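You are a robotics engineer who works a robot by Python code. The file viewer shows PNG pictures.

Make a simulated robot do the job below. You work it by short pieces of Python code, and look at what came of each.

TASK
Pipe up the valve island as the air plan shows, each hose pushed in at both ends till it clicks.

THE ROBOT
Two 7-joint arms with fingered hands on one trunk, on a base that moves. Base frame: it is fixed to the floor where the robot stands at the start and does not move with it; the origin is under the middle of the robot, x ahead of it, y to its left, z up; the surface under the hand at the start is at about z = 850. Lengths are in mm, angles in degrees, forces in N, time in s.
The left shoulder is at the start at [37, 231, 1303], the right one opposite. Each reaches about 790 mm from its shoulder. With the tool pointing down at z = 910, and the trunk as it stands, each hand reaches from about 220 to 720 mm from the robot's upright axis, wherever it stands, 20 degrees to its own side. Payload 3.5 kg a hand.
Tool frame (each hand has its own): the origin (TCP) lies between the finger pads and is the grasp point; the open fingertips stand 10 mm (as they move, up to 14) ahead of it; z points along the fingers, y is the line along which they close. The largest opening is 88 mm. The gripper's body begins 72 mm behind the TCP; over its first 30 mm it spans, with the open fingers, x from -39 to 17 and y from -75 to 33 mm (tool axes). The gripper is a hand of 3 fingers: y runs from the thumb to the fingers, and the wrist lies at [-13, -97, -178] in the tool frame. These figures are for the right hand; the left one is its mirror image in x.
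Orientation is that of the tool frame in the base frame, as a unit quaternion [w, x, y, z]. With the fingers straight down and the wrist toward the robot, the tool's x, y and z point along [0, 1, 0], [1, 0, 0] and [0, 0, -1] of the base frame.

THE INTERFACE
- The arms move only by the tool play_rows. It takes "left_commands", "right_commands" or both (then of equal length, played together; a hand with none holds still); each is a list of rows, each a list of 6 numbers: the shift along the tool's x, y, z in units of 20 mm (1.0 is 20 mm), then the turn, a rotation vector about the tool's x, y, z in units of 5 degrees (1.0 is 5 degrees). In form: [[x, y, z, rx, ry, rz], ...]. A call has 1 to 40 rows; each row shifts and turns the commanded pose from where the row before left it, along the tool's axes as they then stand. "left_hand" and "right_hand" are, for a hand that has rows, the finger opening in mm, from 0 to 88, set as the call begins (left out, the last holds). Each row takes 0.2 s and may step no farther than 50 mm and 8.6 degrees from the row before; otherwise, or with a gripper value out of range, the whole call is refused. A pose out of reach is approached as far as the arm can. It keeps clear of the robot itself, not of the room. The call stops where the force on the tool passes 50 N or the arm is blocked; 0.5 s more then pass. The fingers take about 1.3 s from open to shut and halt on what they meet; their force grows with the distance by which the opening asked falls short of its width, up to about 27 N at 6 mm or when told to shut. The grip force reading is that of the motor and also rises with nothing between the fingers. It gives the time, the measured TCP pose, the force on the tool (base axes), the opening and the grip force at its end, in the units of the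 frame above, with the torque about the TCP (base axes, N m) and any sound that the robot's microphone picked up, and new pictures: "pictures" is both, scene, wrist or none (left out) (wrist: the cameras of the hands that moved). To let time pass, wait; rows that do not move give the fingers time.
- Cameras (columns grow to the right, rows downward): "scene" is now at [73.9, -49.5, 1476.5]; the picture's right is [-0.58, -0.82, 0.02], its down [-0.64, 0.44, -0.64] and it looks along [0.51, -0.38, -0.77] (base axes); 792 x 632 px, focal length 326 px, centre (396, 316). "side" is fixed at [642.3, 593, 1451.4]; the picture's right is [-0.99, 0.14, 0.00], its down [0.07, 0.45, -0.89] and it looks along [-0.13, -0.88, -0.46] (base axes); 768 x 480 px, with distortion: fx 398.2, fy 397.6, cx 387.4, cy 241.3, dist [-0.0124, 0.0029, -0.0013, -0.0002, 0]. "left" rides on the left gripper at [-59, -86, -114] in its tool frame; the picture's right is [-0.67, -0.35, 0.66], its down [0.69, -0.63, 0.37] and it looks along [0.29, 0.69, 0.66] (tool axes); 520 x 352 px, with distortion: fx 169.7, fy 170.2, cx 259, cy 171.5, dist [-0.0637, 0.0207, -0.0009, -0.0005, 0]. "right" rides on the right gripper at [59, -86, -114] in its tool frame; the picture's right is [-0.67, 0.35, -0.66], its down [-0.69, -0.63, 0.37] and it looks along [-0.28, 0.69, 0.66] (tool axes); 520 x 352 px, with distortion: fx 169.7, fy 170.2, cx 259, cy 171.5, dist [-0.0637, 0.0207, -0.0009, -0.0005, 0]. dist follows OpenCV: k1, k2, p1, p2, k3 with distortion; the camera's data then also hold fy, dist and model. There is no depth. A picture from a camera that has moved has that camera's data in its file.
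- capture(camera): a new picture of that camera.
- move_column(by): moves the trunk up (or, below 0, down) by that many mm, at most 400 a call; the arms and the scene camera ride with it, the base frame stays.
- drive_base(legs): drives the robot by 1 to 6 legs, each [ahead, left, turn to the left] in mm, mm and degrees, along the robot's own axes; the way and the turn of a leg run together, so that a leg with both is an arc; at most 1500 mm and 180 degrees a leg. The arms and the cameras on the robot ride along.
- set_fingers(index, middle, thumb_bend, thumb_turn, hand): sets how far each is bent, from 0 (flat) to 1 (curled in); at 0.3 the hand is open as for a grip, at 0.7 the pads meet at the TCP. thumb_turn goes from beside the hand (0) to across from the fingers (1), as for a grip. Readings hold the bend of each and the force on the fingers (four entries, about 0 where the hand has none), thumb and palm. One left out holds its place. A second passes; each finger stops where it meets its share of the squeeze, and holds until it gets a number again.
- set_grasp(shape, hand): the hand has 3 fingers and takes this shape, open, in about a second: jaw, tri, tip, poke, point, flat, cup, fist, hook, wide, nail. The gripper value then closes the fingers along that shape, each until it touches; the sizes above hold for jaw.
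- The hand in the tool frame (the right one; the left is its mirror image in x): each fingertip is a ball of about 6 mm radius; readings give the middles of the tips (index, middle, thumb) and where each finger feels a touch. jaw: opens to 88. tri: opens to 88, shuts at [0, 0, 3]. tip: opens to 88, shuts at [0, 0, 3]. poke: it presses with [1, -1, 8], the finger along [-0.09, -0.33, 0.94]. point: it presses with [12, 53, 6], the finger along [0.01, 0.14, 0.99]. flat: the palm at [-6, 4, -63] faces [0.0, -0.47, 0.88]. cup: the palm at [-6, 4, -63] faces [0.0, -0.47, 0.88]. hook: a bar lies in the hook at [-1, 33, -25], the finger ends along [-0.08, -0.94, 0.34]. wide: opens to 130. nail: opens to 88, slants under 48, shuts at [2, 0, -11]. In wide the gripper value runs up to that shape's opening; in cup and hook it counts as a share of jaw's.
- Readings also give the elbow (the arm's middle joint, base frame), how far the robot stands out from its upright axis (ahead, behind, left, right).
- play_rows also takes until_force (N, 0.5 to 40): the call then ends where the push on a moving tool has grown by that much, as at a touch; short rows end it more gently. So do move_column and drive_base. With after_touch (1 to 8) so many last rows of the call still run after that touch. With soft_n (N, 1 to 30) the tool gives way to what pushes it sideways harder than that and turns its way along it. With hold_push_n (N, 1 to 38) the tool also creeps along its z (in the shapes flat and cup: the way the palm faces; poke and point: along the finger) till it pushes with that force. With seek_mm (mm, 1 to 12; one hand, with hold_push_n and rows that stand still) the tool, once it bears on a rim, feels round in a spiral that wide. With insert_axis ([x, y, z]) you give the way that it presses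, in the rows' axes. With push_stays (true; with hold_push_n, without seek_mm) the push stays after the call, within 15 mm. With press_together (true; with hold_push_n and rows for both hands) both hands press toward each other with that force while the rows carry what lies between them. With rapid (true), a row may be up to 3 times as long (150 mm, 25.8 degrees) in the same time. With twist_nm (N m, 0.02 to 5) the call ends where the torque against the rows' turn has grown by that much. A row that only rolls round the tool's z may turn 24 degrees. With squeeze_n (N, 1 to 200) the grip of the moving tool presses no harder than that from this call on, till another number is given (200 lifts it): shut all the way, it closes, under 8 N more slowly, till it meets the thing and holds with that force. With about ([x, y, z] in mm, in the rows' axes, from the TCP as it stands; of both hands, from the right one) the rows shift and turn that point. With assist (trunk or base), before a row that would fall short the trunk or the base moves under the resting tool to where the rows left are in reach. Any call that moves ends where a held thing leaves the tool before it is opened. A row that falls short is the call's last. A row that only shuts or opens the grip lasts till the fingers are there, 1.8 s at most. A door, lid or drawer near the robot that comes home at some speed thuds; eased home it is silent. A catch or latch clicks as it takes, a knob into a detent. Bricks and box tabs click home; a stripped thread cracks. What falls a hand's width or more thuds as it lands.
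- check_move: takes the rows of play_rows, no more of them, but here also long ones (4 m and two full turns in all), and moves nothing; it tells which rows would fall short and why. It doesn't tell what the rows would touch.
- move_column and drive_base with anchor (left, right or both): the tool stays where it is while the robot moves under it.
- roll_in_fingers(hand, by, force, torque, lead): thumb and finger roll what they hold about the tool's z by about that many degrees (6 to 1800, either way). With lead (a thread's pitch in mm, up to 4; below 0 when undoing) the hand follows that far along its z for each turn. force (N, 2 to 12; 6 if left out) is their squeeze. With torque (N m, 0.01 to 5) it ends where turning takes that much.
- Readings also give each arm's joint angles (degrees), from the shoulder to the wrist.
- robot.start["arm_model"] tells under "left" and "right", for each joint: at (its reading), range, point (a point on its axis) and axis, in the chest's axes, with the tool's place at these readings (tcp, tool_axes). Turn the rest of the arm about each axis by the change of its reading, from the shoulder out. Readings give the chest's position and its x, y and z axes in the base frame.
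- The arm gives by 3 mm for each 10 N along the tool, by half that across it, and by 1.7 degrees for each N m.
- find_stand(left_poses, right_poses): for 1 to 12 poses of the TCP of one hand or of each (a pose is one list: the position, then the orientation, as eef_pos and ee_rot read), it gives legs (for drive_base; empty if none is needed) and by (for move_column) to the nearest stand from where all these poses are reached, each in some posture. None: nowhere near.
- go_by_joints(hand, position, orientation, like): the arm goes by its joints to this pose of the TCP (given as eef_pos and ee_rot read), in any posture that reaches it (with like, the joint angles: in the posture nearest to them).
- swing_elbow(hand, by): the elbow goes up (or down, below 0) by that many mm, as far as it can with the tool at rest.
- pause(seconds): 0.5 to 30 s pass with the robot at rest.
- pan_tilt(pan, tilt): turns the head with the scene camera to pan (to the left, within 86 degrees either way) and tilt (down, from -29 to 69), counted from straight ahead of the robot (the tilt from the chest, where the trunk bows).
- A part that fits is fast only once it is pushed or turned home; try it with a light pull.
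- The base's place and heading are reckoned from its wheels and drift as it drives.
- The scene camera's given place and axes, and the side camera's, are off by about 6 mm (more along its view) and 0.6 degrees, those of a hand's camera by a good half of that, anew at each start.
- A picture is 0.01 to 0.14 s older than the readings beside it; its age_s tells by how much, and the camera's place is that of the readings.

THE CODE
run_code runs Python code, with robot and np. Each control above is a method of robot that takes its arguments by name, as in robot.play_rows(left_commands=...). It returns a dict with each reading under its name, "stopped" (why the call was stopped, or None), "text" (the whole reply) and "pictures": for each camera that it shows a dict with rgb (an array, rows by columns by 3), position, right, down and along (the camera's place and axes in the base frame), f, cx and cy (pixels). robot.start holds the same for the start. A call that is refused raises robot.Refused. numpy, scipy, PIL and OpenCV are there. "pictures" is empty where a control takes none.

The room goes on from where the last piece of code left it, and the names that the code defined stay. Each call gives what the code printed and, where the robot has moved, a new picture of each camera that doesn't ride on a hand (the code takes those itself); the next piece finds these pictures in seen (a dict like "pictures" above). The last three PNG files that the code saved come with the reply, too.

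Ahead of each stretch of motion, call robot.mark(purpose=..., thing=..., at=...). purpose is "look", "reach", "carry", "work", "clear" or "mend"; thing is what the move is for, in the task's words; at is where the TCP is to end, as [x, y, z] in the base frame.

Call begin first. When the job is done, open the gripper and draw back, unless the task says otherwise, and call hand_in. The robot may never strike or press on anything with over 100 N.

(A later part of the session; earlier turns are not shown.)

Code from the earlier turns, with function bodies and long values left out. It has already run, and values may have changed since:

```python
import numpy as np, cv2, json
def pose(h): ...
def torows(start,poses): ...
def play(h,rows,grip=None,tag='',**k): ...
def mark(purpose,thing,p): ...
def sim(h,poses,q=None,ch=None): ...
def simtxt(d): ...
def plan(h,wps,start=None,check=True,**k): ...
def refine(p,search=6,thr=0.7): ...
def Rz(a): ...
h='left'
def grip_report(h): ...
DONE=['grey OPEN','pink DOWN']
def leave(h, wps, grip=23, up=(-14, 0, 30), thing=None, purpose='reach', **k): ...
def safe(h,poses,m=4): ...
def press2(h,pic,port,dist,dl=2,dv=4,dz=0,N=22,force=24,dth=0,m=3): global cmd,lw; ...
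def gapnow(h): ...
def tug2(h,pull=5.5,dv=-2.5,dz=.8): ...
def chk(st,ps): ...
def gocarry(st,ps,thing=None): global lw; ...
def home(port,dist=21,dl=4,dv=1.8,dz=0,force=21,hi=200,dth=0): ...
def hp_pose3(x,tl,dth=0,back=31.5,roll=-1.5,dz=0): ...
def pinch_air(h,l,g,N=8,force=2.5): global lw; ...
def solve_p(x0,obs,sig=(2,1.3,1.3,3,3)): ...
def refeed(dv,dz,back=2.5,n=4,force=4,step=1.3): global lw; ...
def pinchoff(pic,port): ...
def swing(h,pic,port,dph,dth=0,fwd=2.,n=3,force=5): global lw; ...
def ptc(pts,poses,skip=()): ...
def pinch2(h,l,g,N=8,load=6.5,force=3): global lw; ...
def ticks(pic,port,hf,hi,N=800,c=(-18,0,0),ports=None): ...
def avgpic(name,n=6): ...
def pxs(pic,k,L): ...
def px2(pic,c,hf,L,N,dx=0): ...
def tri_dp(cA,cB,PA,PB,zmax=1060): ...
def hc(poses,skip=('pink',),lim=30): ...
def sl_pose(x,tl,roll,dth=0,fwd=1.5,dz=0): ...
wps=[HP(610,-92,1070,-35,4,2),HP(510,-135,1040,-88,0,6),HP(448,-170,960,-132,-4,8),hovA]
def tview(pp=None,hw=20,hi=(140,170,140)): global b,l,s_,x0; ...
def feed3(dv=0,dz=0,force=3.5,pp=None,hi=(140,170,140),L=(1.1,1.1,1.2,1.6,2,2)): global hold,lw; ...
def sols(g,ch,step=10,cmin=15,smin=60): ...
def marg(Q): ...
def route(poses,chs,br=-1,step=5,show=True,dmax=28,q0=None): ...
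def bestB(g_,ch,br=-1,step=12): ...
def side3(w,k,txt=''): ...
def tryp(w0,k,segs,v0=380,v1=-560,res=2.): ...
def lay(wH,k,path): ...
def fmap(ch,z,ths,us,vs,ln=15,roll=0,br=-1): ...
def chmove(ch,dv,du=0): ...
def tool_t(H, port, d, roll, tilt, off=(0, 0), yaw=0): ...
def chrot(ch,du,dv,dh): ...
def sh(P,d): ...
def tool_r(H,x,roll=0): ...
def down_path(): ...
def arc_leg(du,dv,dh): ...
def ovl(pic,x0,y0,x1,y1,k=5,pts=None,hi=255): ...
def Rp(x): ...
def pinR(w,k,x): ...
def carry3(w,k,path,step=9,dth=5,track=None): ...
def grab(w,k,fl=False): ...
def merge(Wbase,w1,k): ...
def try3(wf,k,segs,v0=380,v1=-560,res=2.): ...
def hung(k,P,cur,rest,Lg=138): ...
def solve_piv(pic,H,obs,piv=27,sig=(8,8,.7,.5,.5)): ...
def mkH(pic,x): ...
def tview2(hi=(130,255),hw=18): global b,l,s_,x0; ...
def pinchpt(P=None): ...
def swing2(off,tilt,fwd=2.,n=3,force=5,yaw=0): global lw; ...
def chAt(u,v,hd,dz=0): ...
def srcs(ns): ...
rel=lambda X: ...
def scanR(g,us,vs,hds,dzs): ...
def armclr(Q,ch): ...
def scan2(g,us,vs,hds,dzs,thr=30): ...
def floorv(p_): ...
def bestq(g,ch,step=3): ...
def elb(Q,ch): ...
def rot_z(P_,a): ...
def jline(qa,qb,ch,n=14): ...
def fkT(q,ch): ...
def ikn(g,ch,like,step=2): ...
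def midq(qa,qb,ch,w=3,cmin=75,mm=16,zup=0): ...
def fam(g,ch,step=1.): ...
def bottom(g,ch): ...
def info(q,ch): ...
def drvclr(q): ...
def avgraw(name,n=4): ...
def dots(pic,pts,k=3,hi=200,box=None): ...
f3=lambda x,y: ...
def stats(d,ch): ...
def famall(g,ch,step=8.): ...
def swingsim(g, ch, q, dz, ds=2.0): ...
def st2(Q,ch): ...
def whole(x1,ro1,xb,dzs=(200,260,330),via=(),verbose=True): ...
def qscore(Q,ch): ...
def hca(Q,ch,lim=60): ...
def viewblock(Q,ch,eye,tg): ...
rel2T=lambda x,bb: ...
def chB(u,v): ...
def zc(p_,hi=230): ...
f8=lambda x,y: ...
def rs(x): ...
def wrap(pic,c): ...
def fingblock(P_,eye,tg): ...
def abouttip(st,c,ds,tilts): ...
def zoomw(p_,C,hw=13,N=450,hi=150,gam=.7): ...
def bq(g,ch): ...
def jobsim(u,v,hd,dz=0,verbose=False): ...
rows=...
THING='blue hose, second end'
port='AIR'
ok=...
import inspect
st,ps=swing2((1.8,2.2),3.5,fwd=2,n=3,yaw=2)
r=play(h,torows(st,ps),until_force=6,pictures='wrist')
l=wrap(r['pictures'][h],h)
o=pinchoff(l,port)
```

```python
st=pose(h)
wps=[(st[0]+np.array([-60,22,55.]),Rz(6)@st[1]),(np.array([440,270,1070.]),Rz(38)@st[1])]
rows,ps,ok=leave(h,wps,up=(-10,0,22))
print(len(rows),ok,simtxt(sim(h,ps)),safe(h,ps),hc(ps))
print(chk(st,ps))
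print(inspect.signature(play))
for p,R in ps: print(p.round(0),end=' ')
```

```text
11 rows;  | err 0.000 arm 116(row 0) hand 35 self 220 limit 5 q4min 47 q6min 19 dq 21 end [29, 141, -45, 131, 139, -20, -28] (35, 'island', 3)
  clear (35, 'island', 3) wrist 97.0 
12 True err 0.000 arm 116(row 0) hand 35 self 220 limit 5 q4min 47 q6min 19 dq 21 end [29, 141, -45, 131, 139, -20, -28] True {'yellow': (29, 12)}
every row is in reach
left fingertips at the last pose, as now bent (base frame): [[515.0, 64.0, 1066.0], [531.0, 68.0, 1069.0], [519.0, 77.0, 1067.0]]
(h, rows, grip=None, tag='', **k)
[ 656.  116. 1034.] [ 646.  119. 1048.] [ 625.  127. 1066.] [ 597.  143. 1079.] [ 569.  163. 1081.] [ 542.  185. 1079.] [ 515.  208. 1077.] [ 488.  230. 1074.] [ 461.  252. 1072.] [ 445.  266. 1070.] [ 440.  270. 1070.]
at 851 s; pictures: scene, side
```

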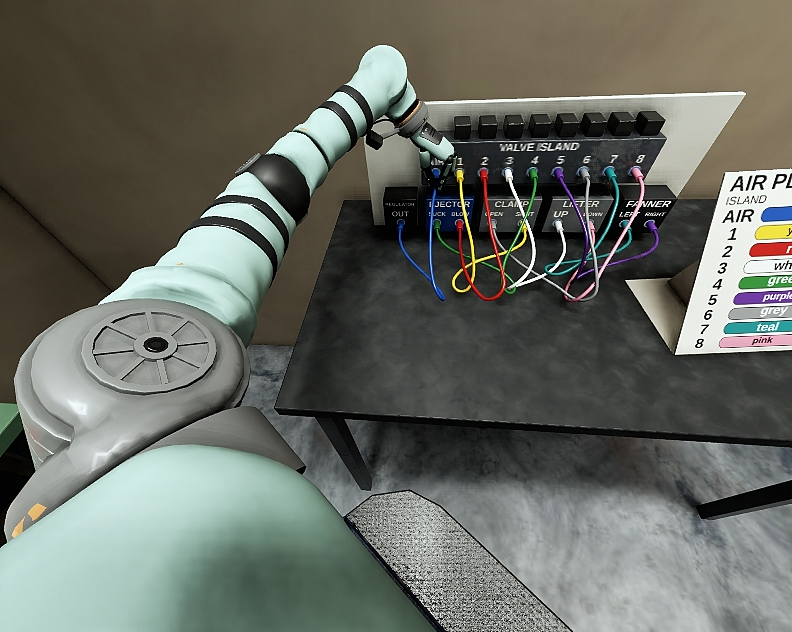

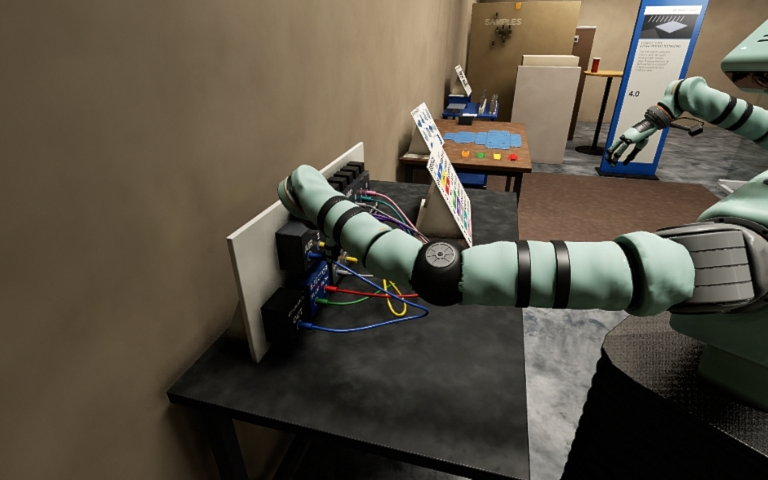

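```python
for P,yw in [((510,220,1085),10),((510,220,1085),20),((500,240,1070),15),((490,250,1060),20),((480,280,1050),25),((500,260,1080),10),((470,300,1030),30),((520,200,1100),0)]:
    wps=[(st[0]+np.array([-55,20,52.]),Rz(yw*.25)@st[1]),(np.array(P,float),Rz(yw)@st[1])]
    print(P,yw,end=' '); rows,ps,ok=leave(h,wps,up=(-10,0,22))
```

```text
(510, 220, 1085) 10 9 rows;  | err 0.000 arm 116(row 0) hand 34 self 264 limit 22 q4min 47 q6min 63 dq 12 end [6, 107, 1, 103, 142, -64, -35] (35, 'island', 3)
(510, 220, 1085) 20 9 rows;  | err 0.001 arm 116(row 0) hand 34 self 264 limit 22 q4min 47 q6min 48 dq 14 end [13, 117, -14, 108, 142, -49, -32] (35, 'island', 3)
(500, 240, 1070) 15 9 rows;  | err 0.000 arm 116(row 0) hand 35 self 264 limit 27 q4min 47 q6min 59 dq 43 end [-31, 103, 36, 106, 135, -61, -29] (35, 'island', 3)
(490, 250, 1060) 20 10 rows;  | err 0.087 arm 116(row 0) hand 34 self 264 limit 8 q4min 47 q6min 35 dq 25 end [19, 127, -33, 114, 155, -36, -52] (35, 'island', 3)
(480, 280, 1050) 25 11 rows;  | err 0.041 arm 116(row 0) hand 34 self 264 limit 4 q4min 47 q6min 30 dq 25 end [25, 131, -45, 118, 160, -30, -59] (35, 'island', 3)
(500, 260, 1080) 10 10 rows;  | err 0.026 arm 116(row 0) hand 34 self 264 limit 21 q4min 47 q6min 67 dq 33 end [-16, 95, 29, 104, 137, -77, -29] (35, 'island', 3)
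(470, 300, 1030) 30 11 rows;  | err 0.000 arm 117(row 0) hand 35 self 264 limit 16 q4min 47 q6min 25 dq 35 end [38, 131, -60, 122, 146, -26, -49] (35, 'island', 3)
(520, 200, 1100) 0 8 rows;  | err 0.000 arm 116(row 0) hand 35 self 264 limit 22 q4min 47 q6min 83 dq 10 end [32, 94, -13, 97, 142, -84, -32] (35, 'island', 3)
at 851 s; pictures: none, as the robot has not moved
```

```python
P,yw=(510,220,1085),10
wps=[(st[0]+np.array([-55,20,52.]),Rz(yw*.25)@st[1]),(np.array(P,float),Rz(yw)@st[1])]
rows,ps,ok=leave(h,wps,up=(-10,0,22))
if ok and safe(h,ps):
    mark('clear',THING,ps[-1][0])
    r=play(h,[[0]*6]+rows,grip=38,rapid=True,pictures='wrist'); grip_report(h); print(r.get('heard'))
    s_=avgpic('scene',6); b=avgpic('side',6); l=avgpic('left',4)
    print(type(s_), s_.keys() if hasattr(s_,'keys') else '')
    from PIL import Image
    def big(pic,box,k,g=0.75):
        a=np.clip(np.asarray(pic['rgb'],float)/255,0,1)**g*255
        im=Image.fromarray(a.astype(np.uint8)).crop(box); return im.resize((im.width*k,im.height*k),Image.LANCZOS)
    big(s_,(370,100,792,360),4).save('a.png'); big(b,(240,150,480,360),5).save('b.png'); big(l,(0,0,520,352),3).save('c.png')
```

```text
9 rows;  | err 0.000 arm 116(row 0) hand 34 self 264 limit 22 q4min 47 q6min 63 dq 12 end [6, 107, 1, 103, 142, -64, -35] (35, 'island', 3)
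  clear (35, 'island', 3) wrist 96.5 
left T [ 506.2  218.4 1087.3] q [  5. 105.   3. 103. 141. -66. -32.] elbow [ 286.  518. 1266.] F [0.1 0.4 0.4] w 38.3 gf 0.1 t 855.0
   {"left joints allow a turn about the tool's z of": [50.0, -140.0]}
  F [0.1, 0.1, 0.0] tips [[-4.9, 25.0, 2.8], [8.6, 25.1, 2.8], [0.0, -26.1, 2.5]] touch-tip [None, None, None]
None
<class 'dict'> dict_keys(['position', 'right', 'down', 'along', 'f', 'cx', 'cy', 'age_s', 'rgb', 'cam', 'S', 'tag', 'frame', 'e', 'obs'])
at 855 s; pictures: scene, side, a.png, b.png, c.png
```

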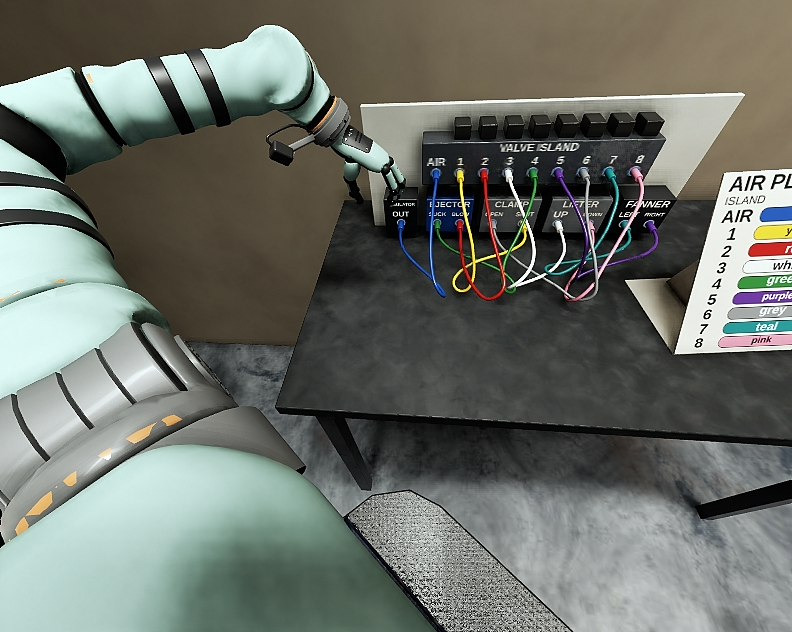

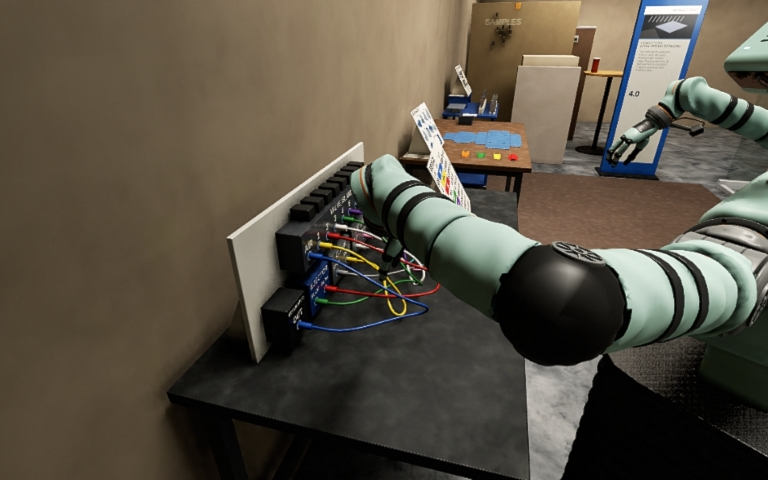

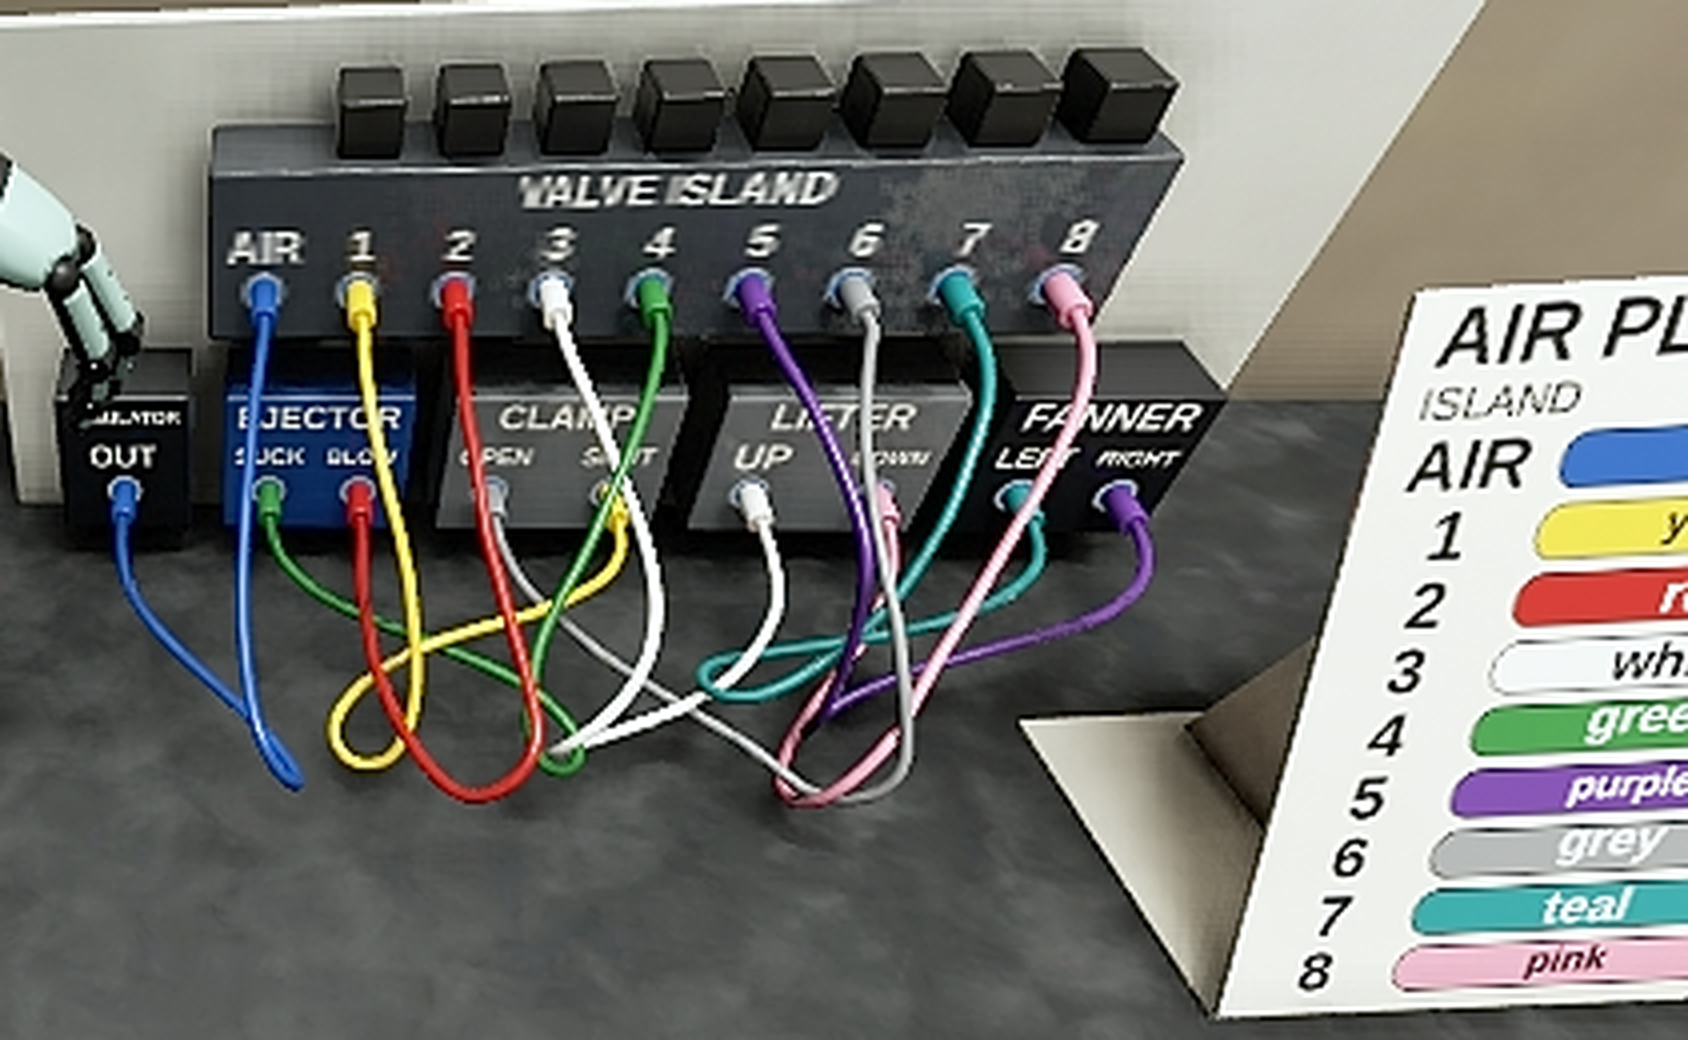

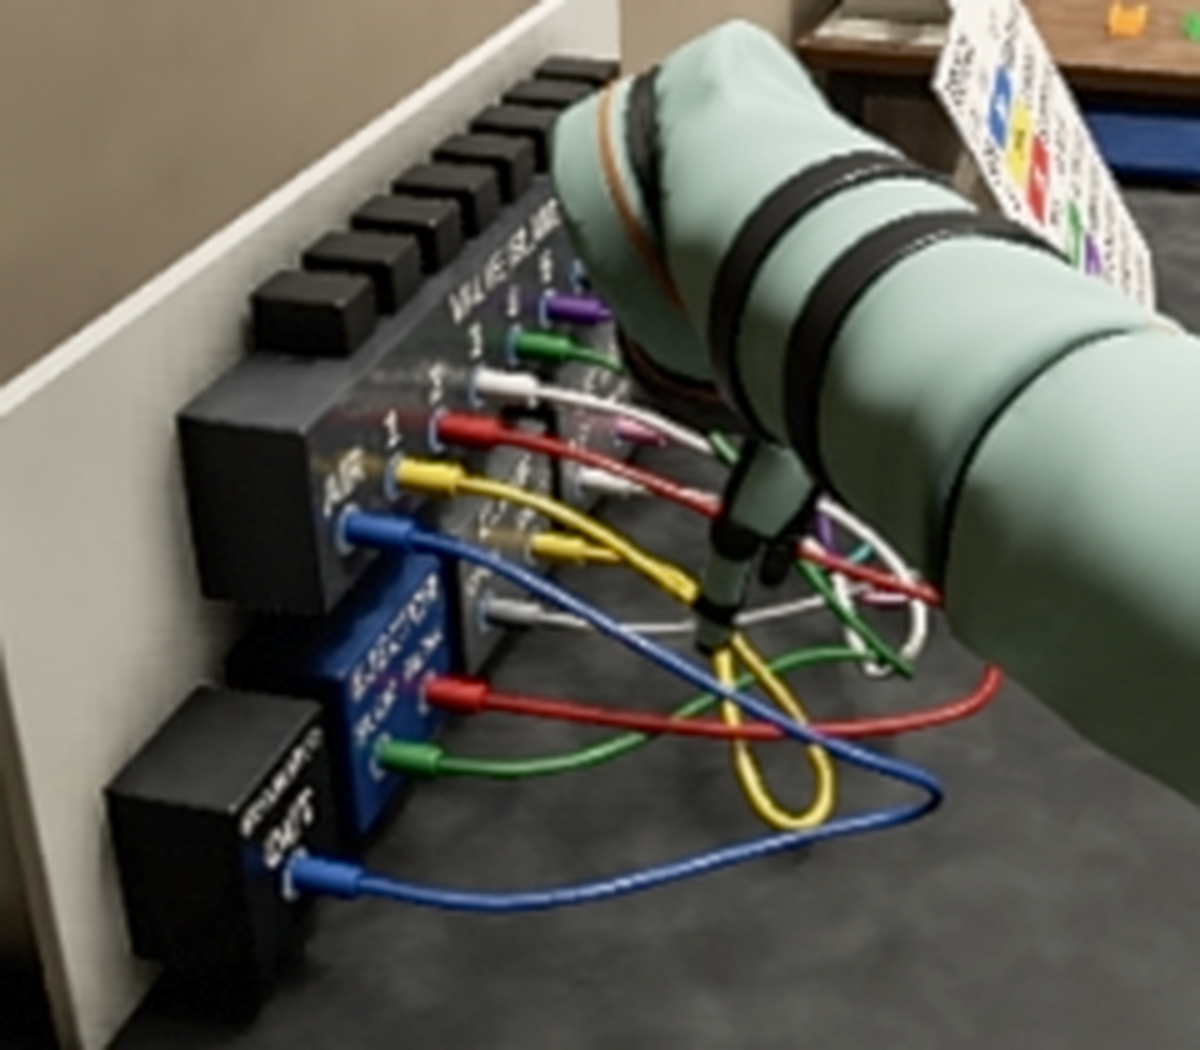

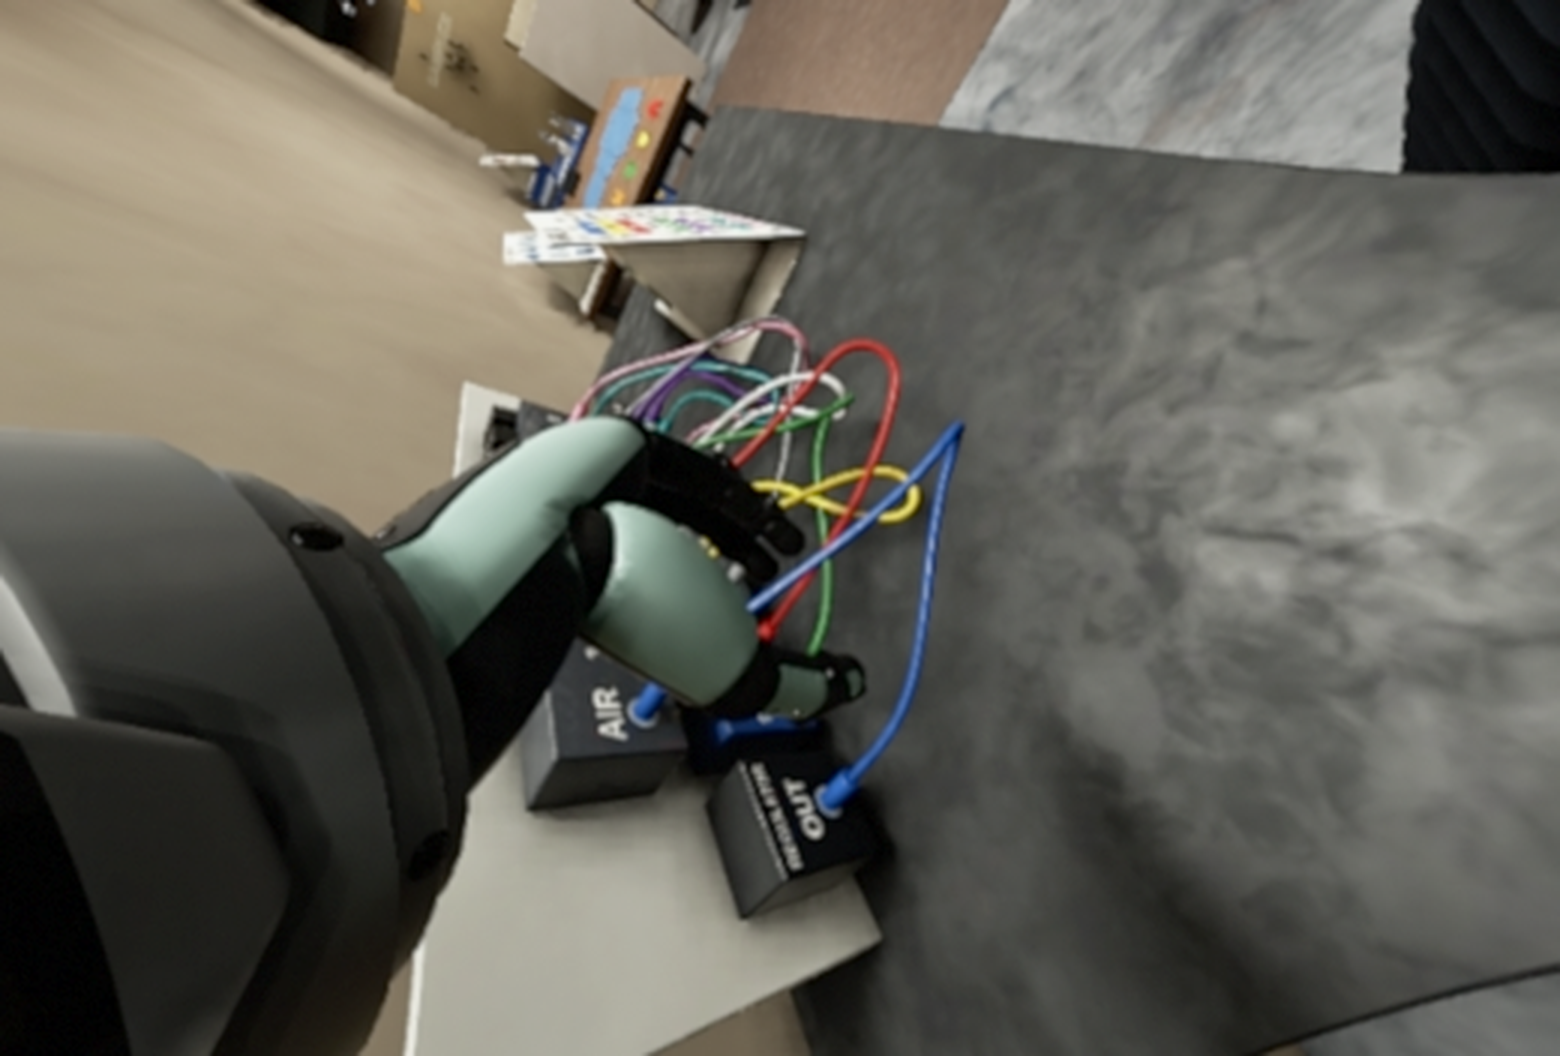

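```python
a=robot.start['pictures']['scene']['rgb']
Image.fromarray(np.asarray(a,np.uint8)).resize((1584,1264),Image.LANCZOS).save('a.png')
print(len(DONE), DONE)
```

```text
17 ['grey OPEN', 'pink DOWN', 'purple RIGHT', 'teal LEFT', 'white UP', 'teal 7', 'purple 5', 'grey 6', 'white 3', 'green SUCK', 'green 4', 'pink 8', 'yellow SHUT', 'yellow 1', 'red BLOW', 'red 2', 'blue OUT']
at 855 s; pictures: a.png
```

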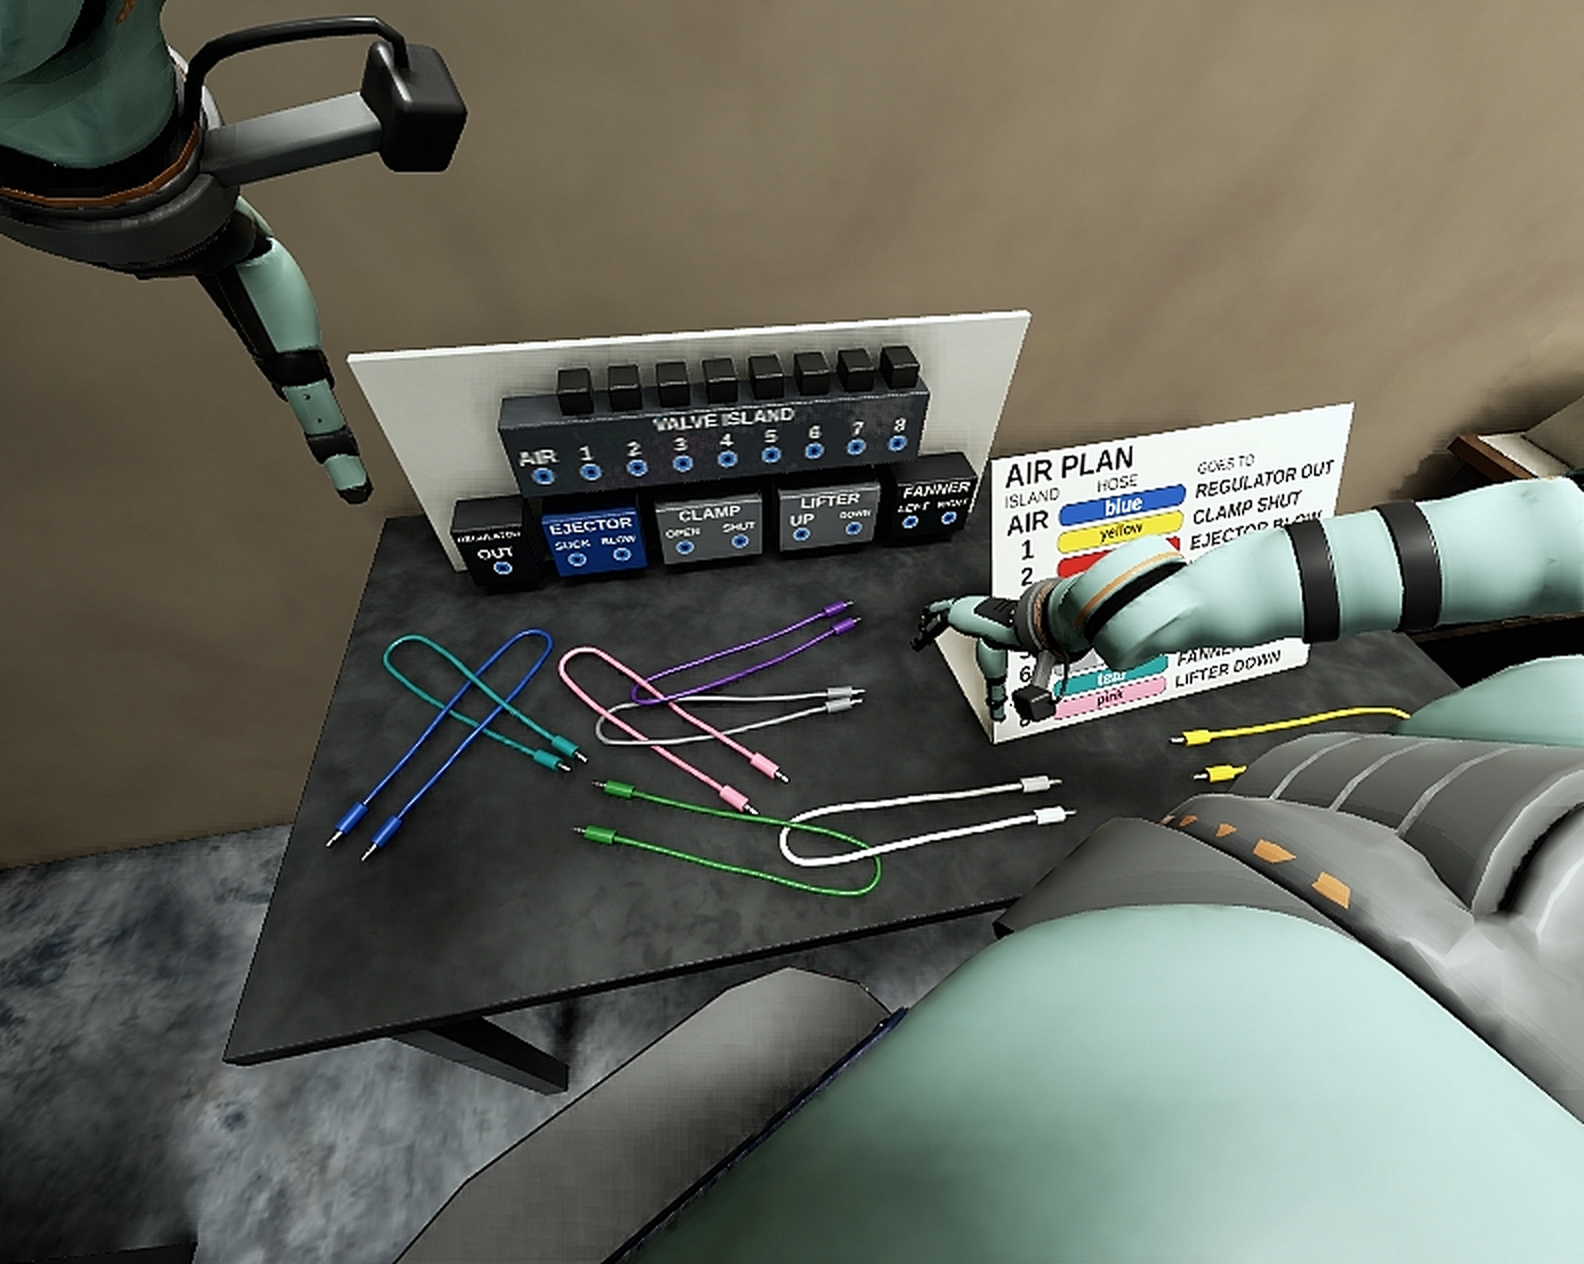

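Request:
hand_in()

```text
Handed in.
```

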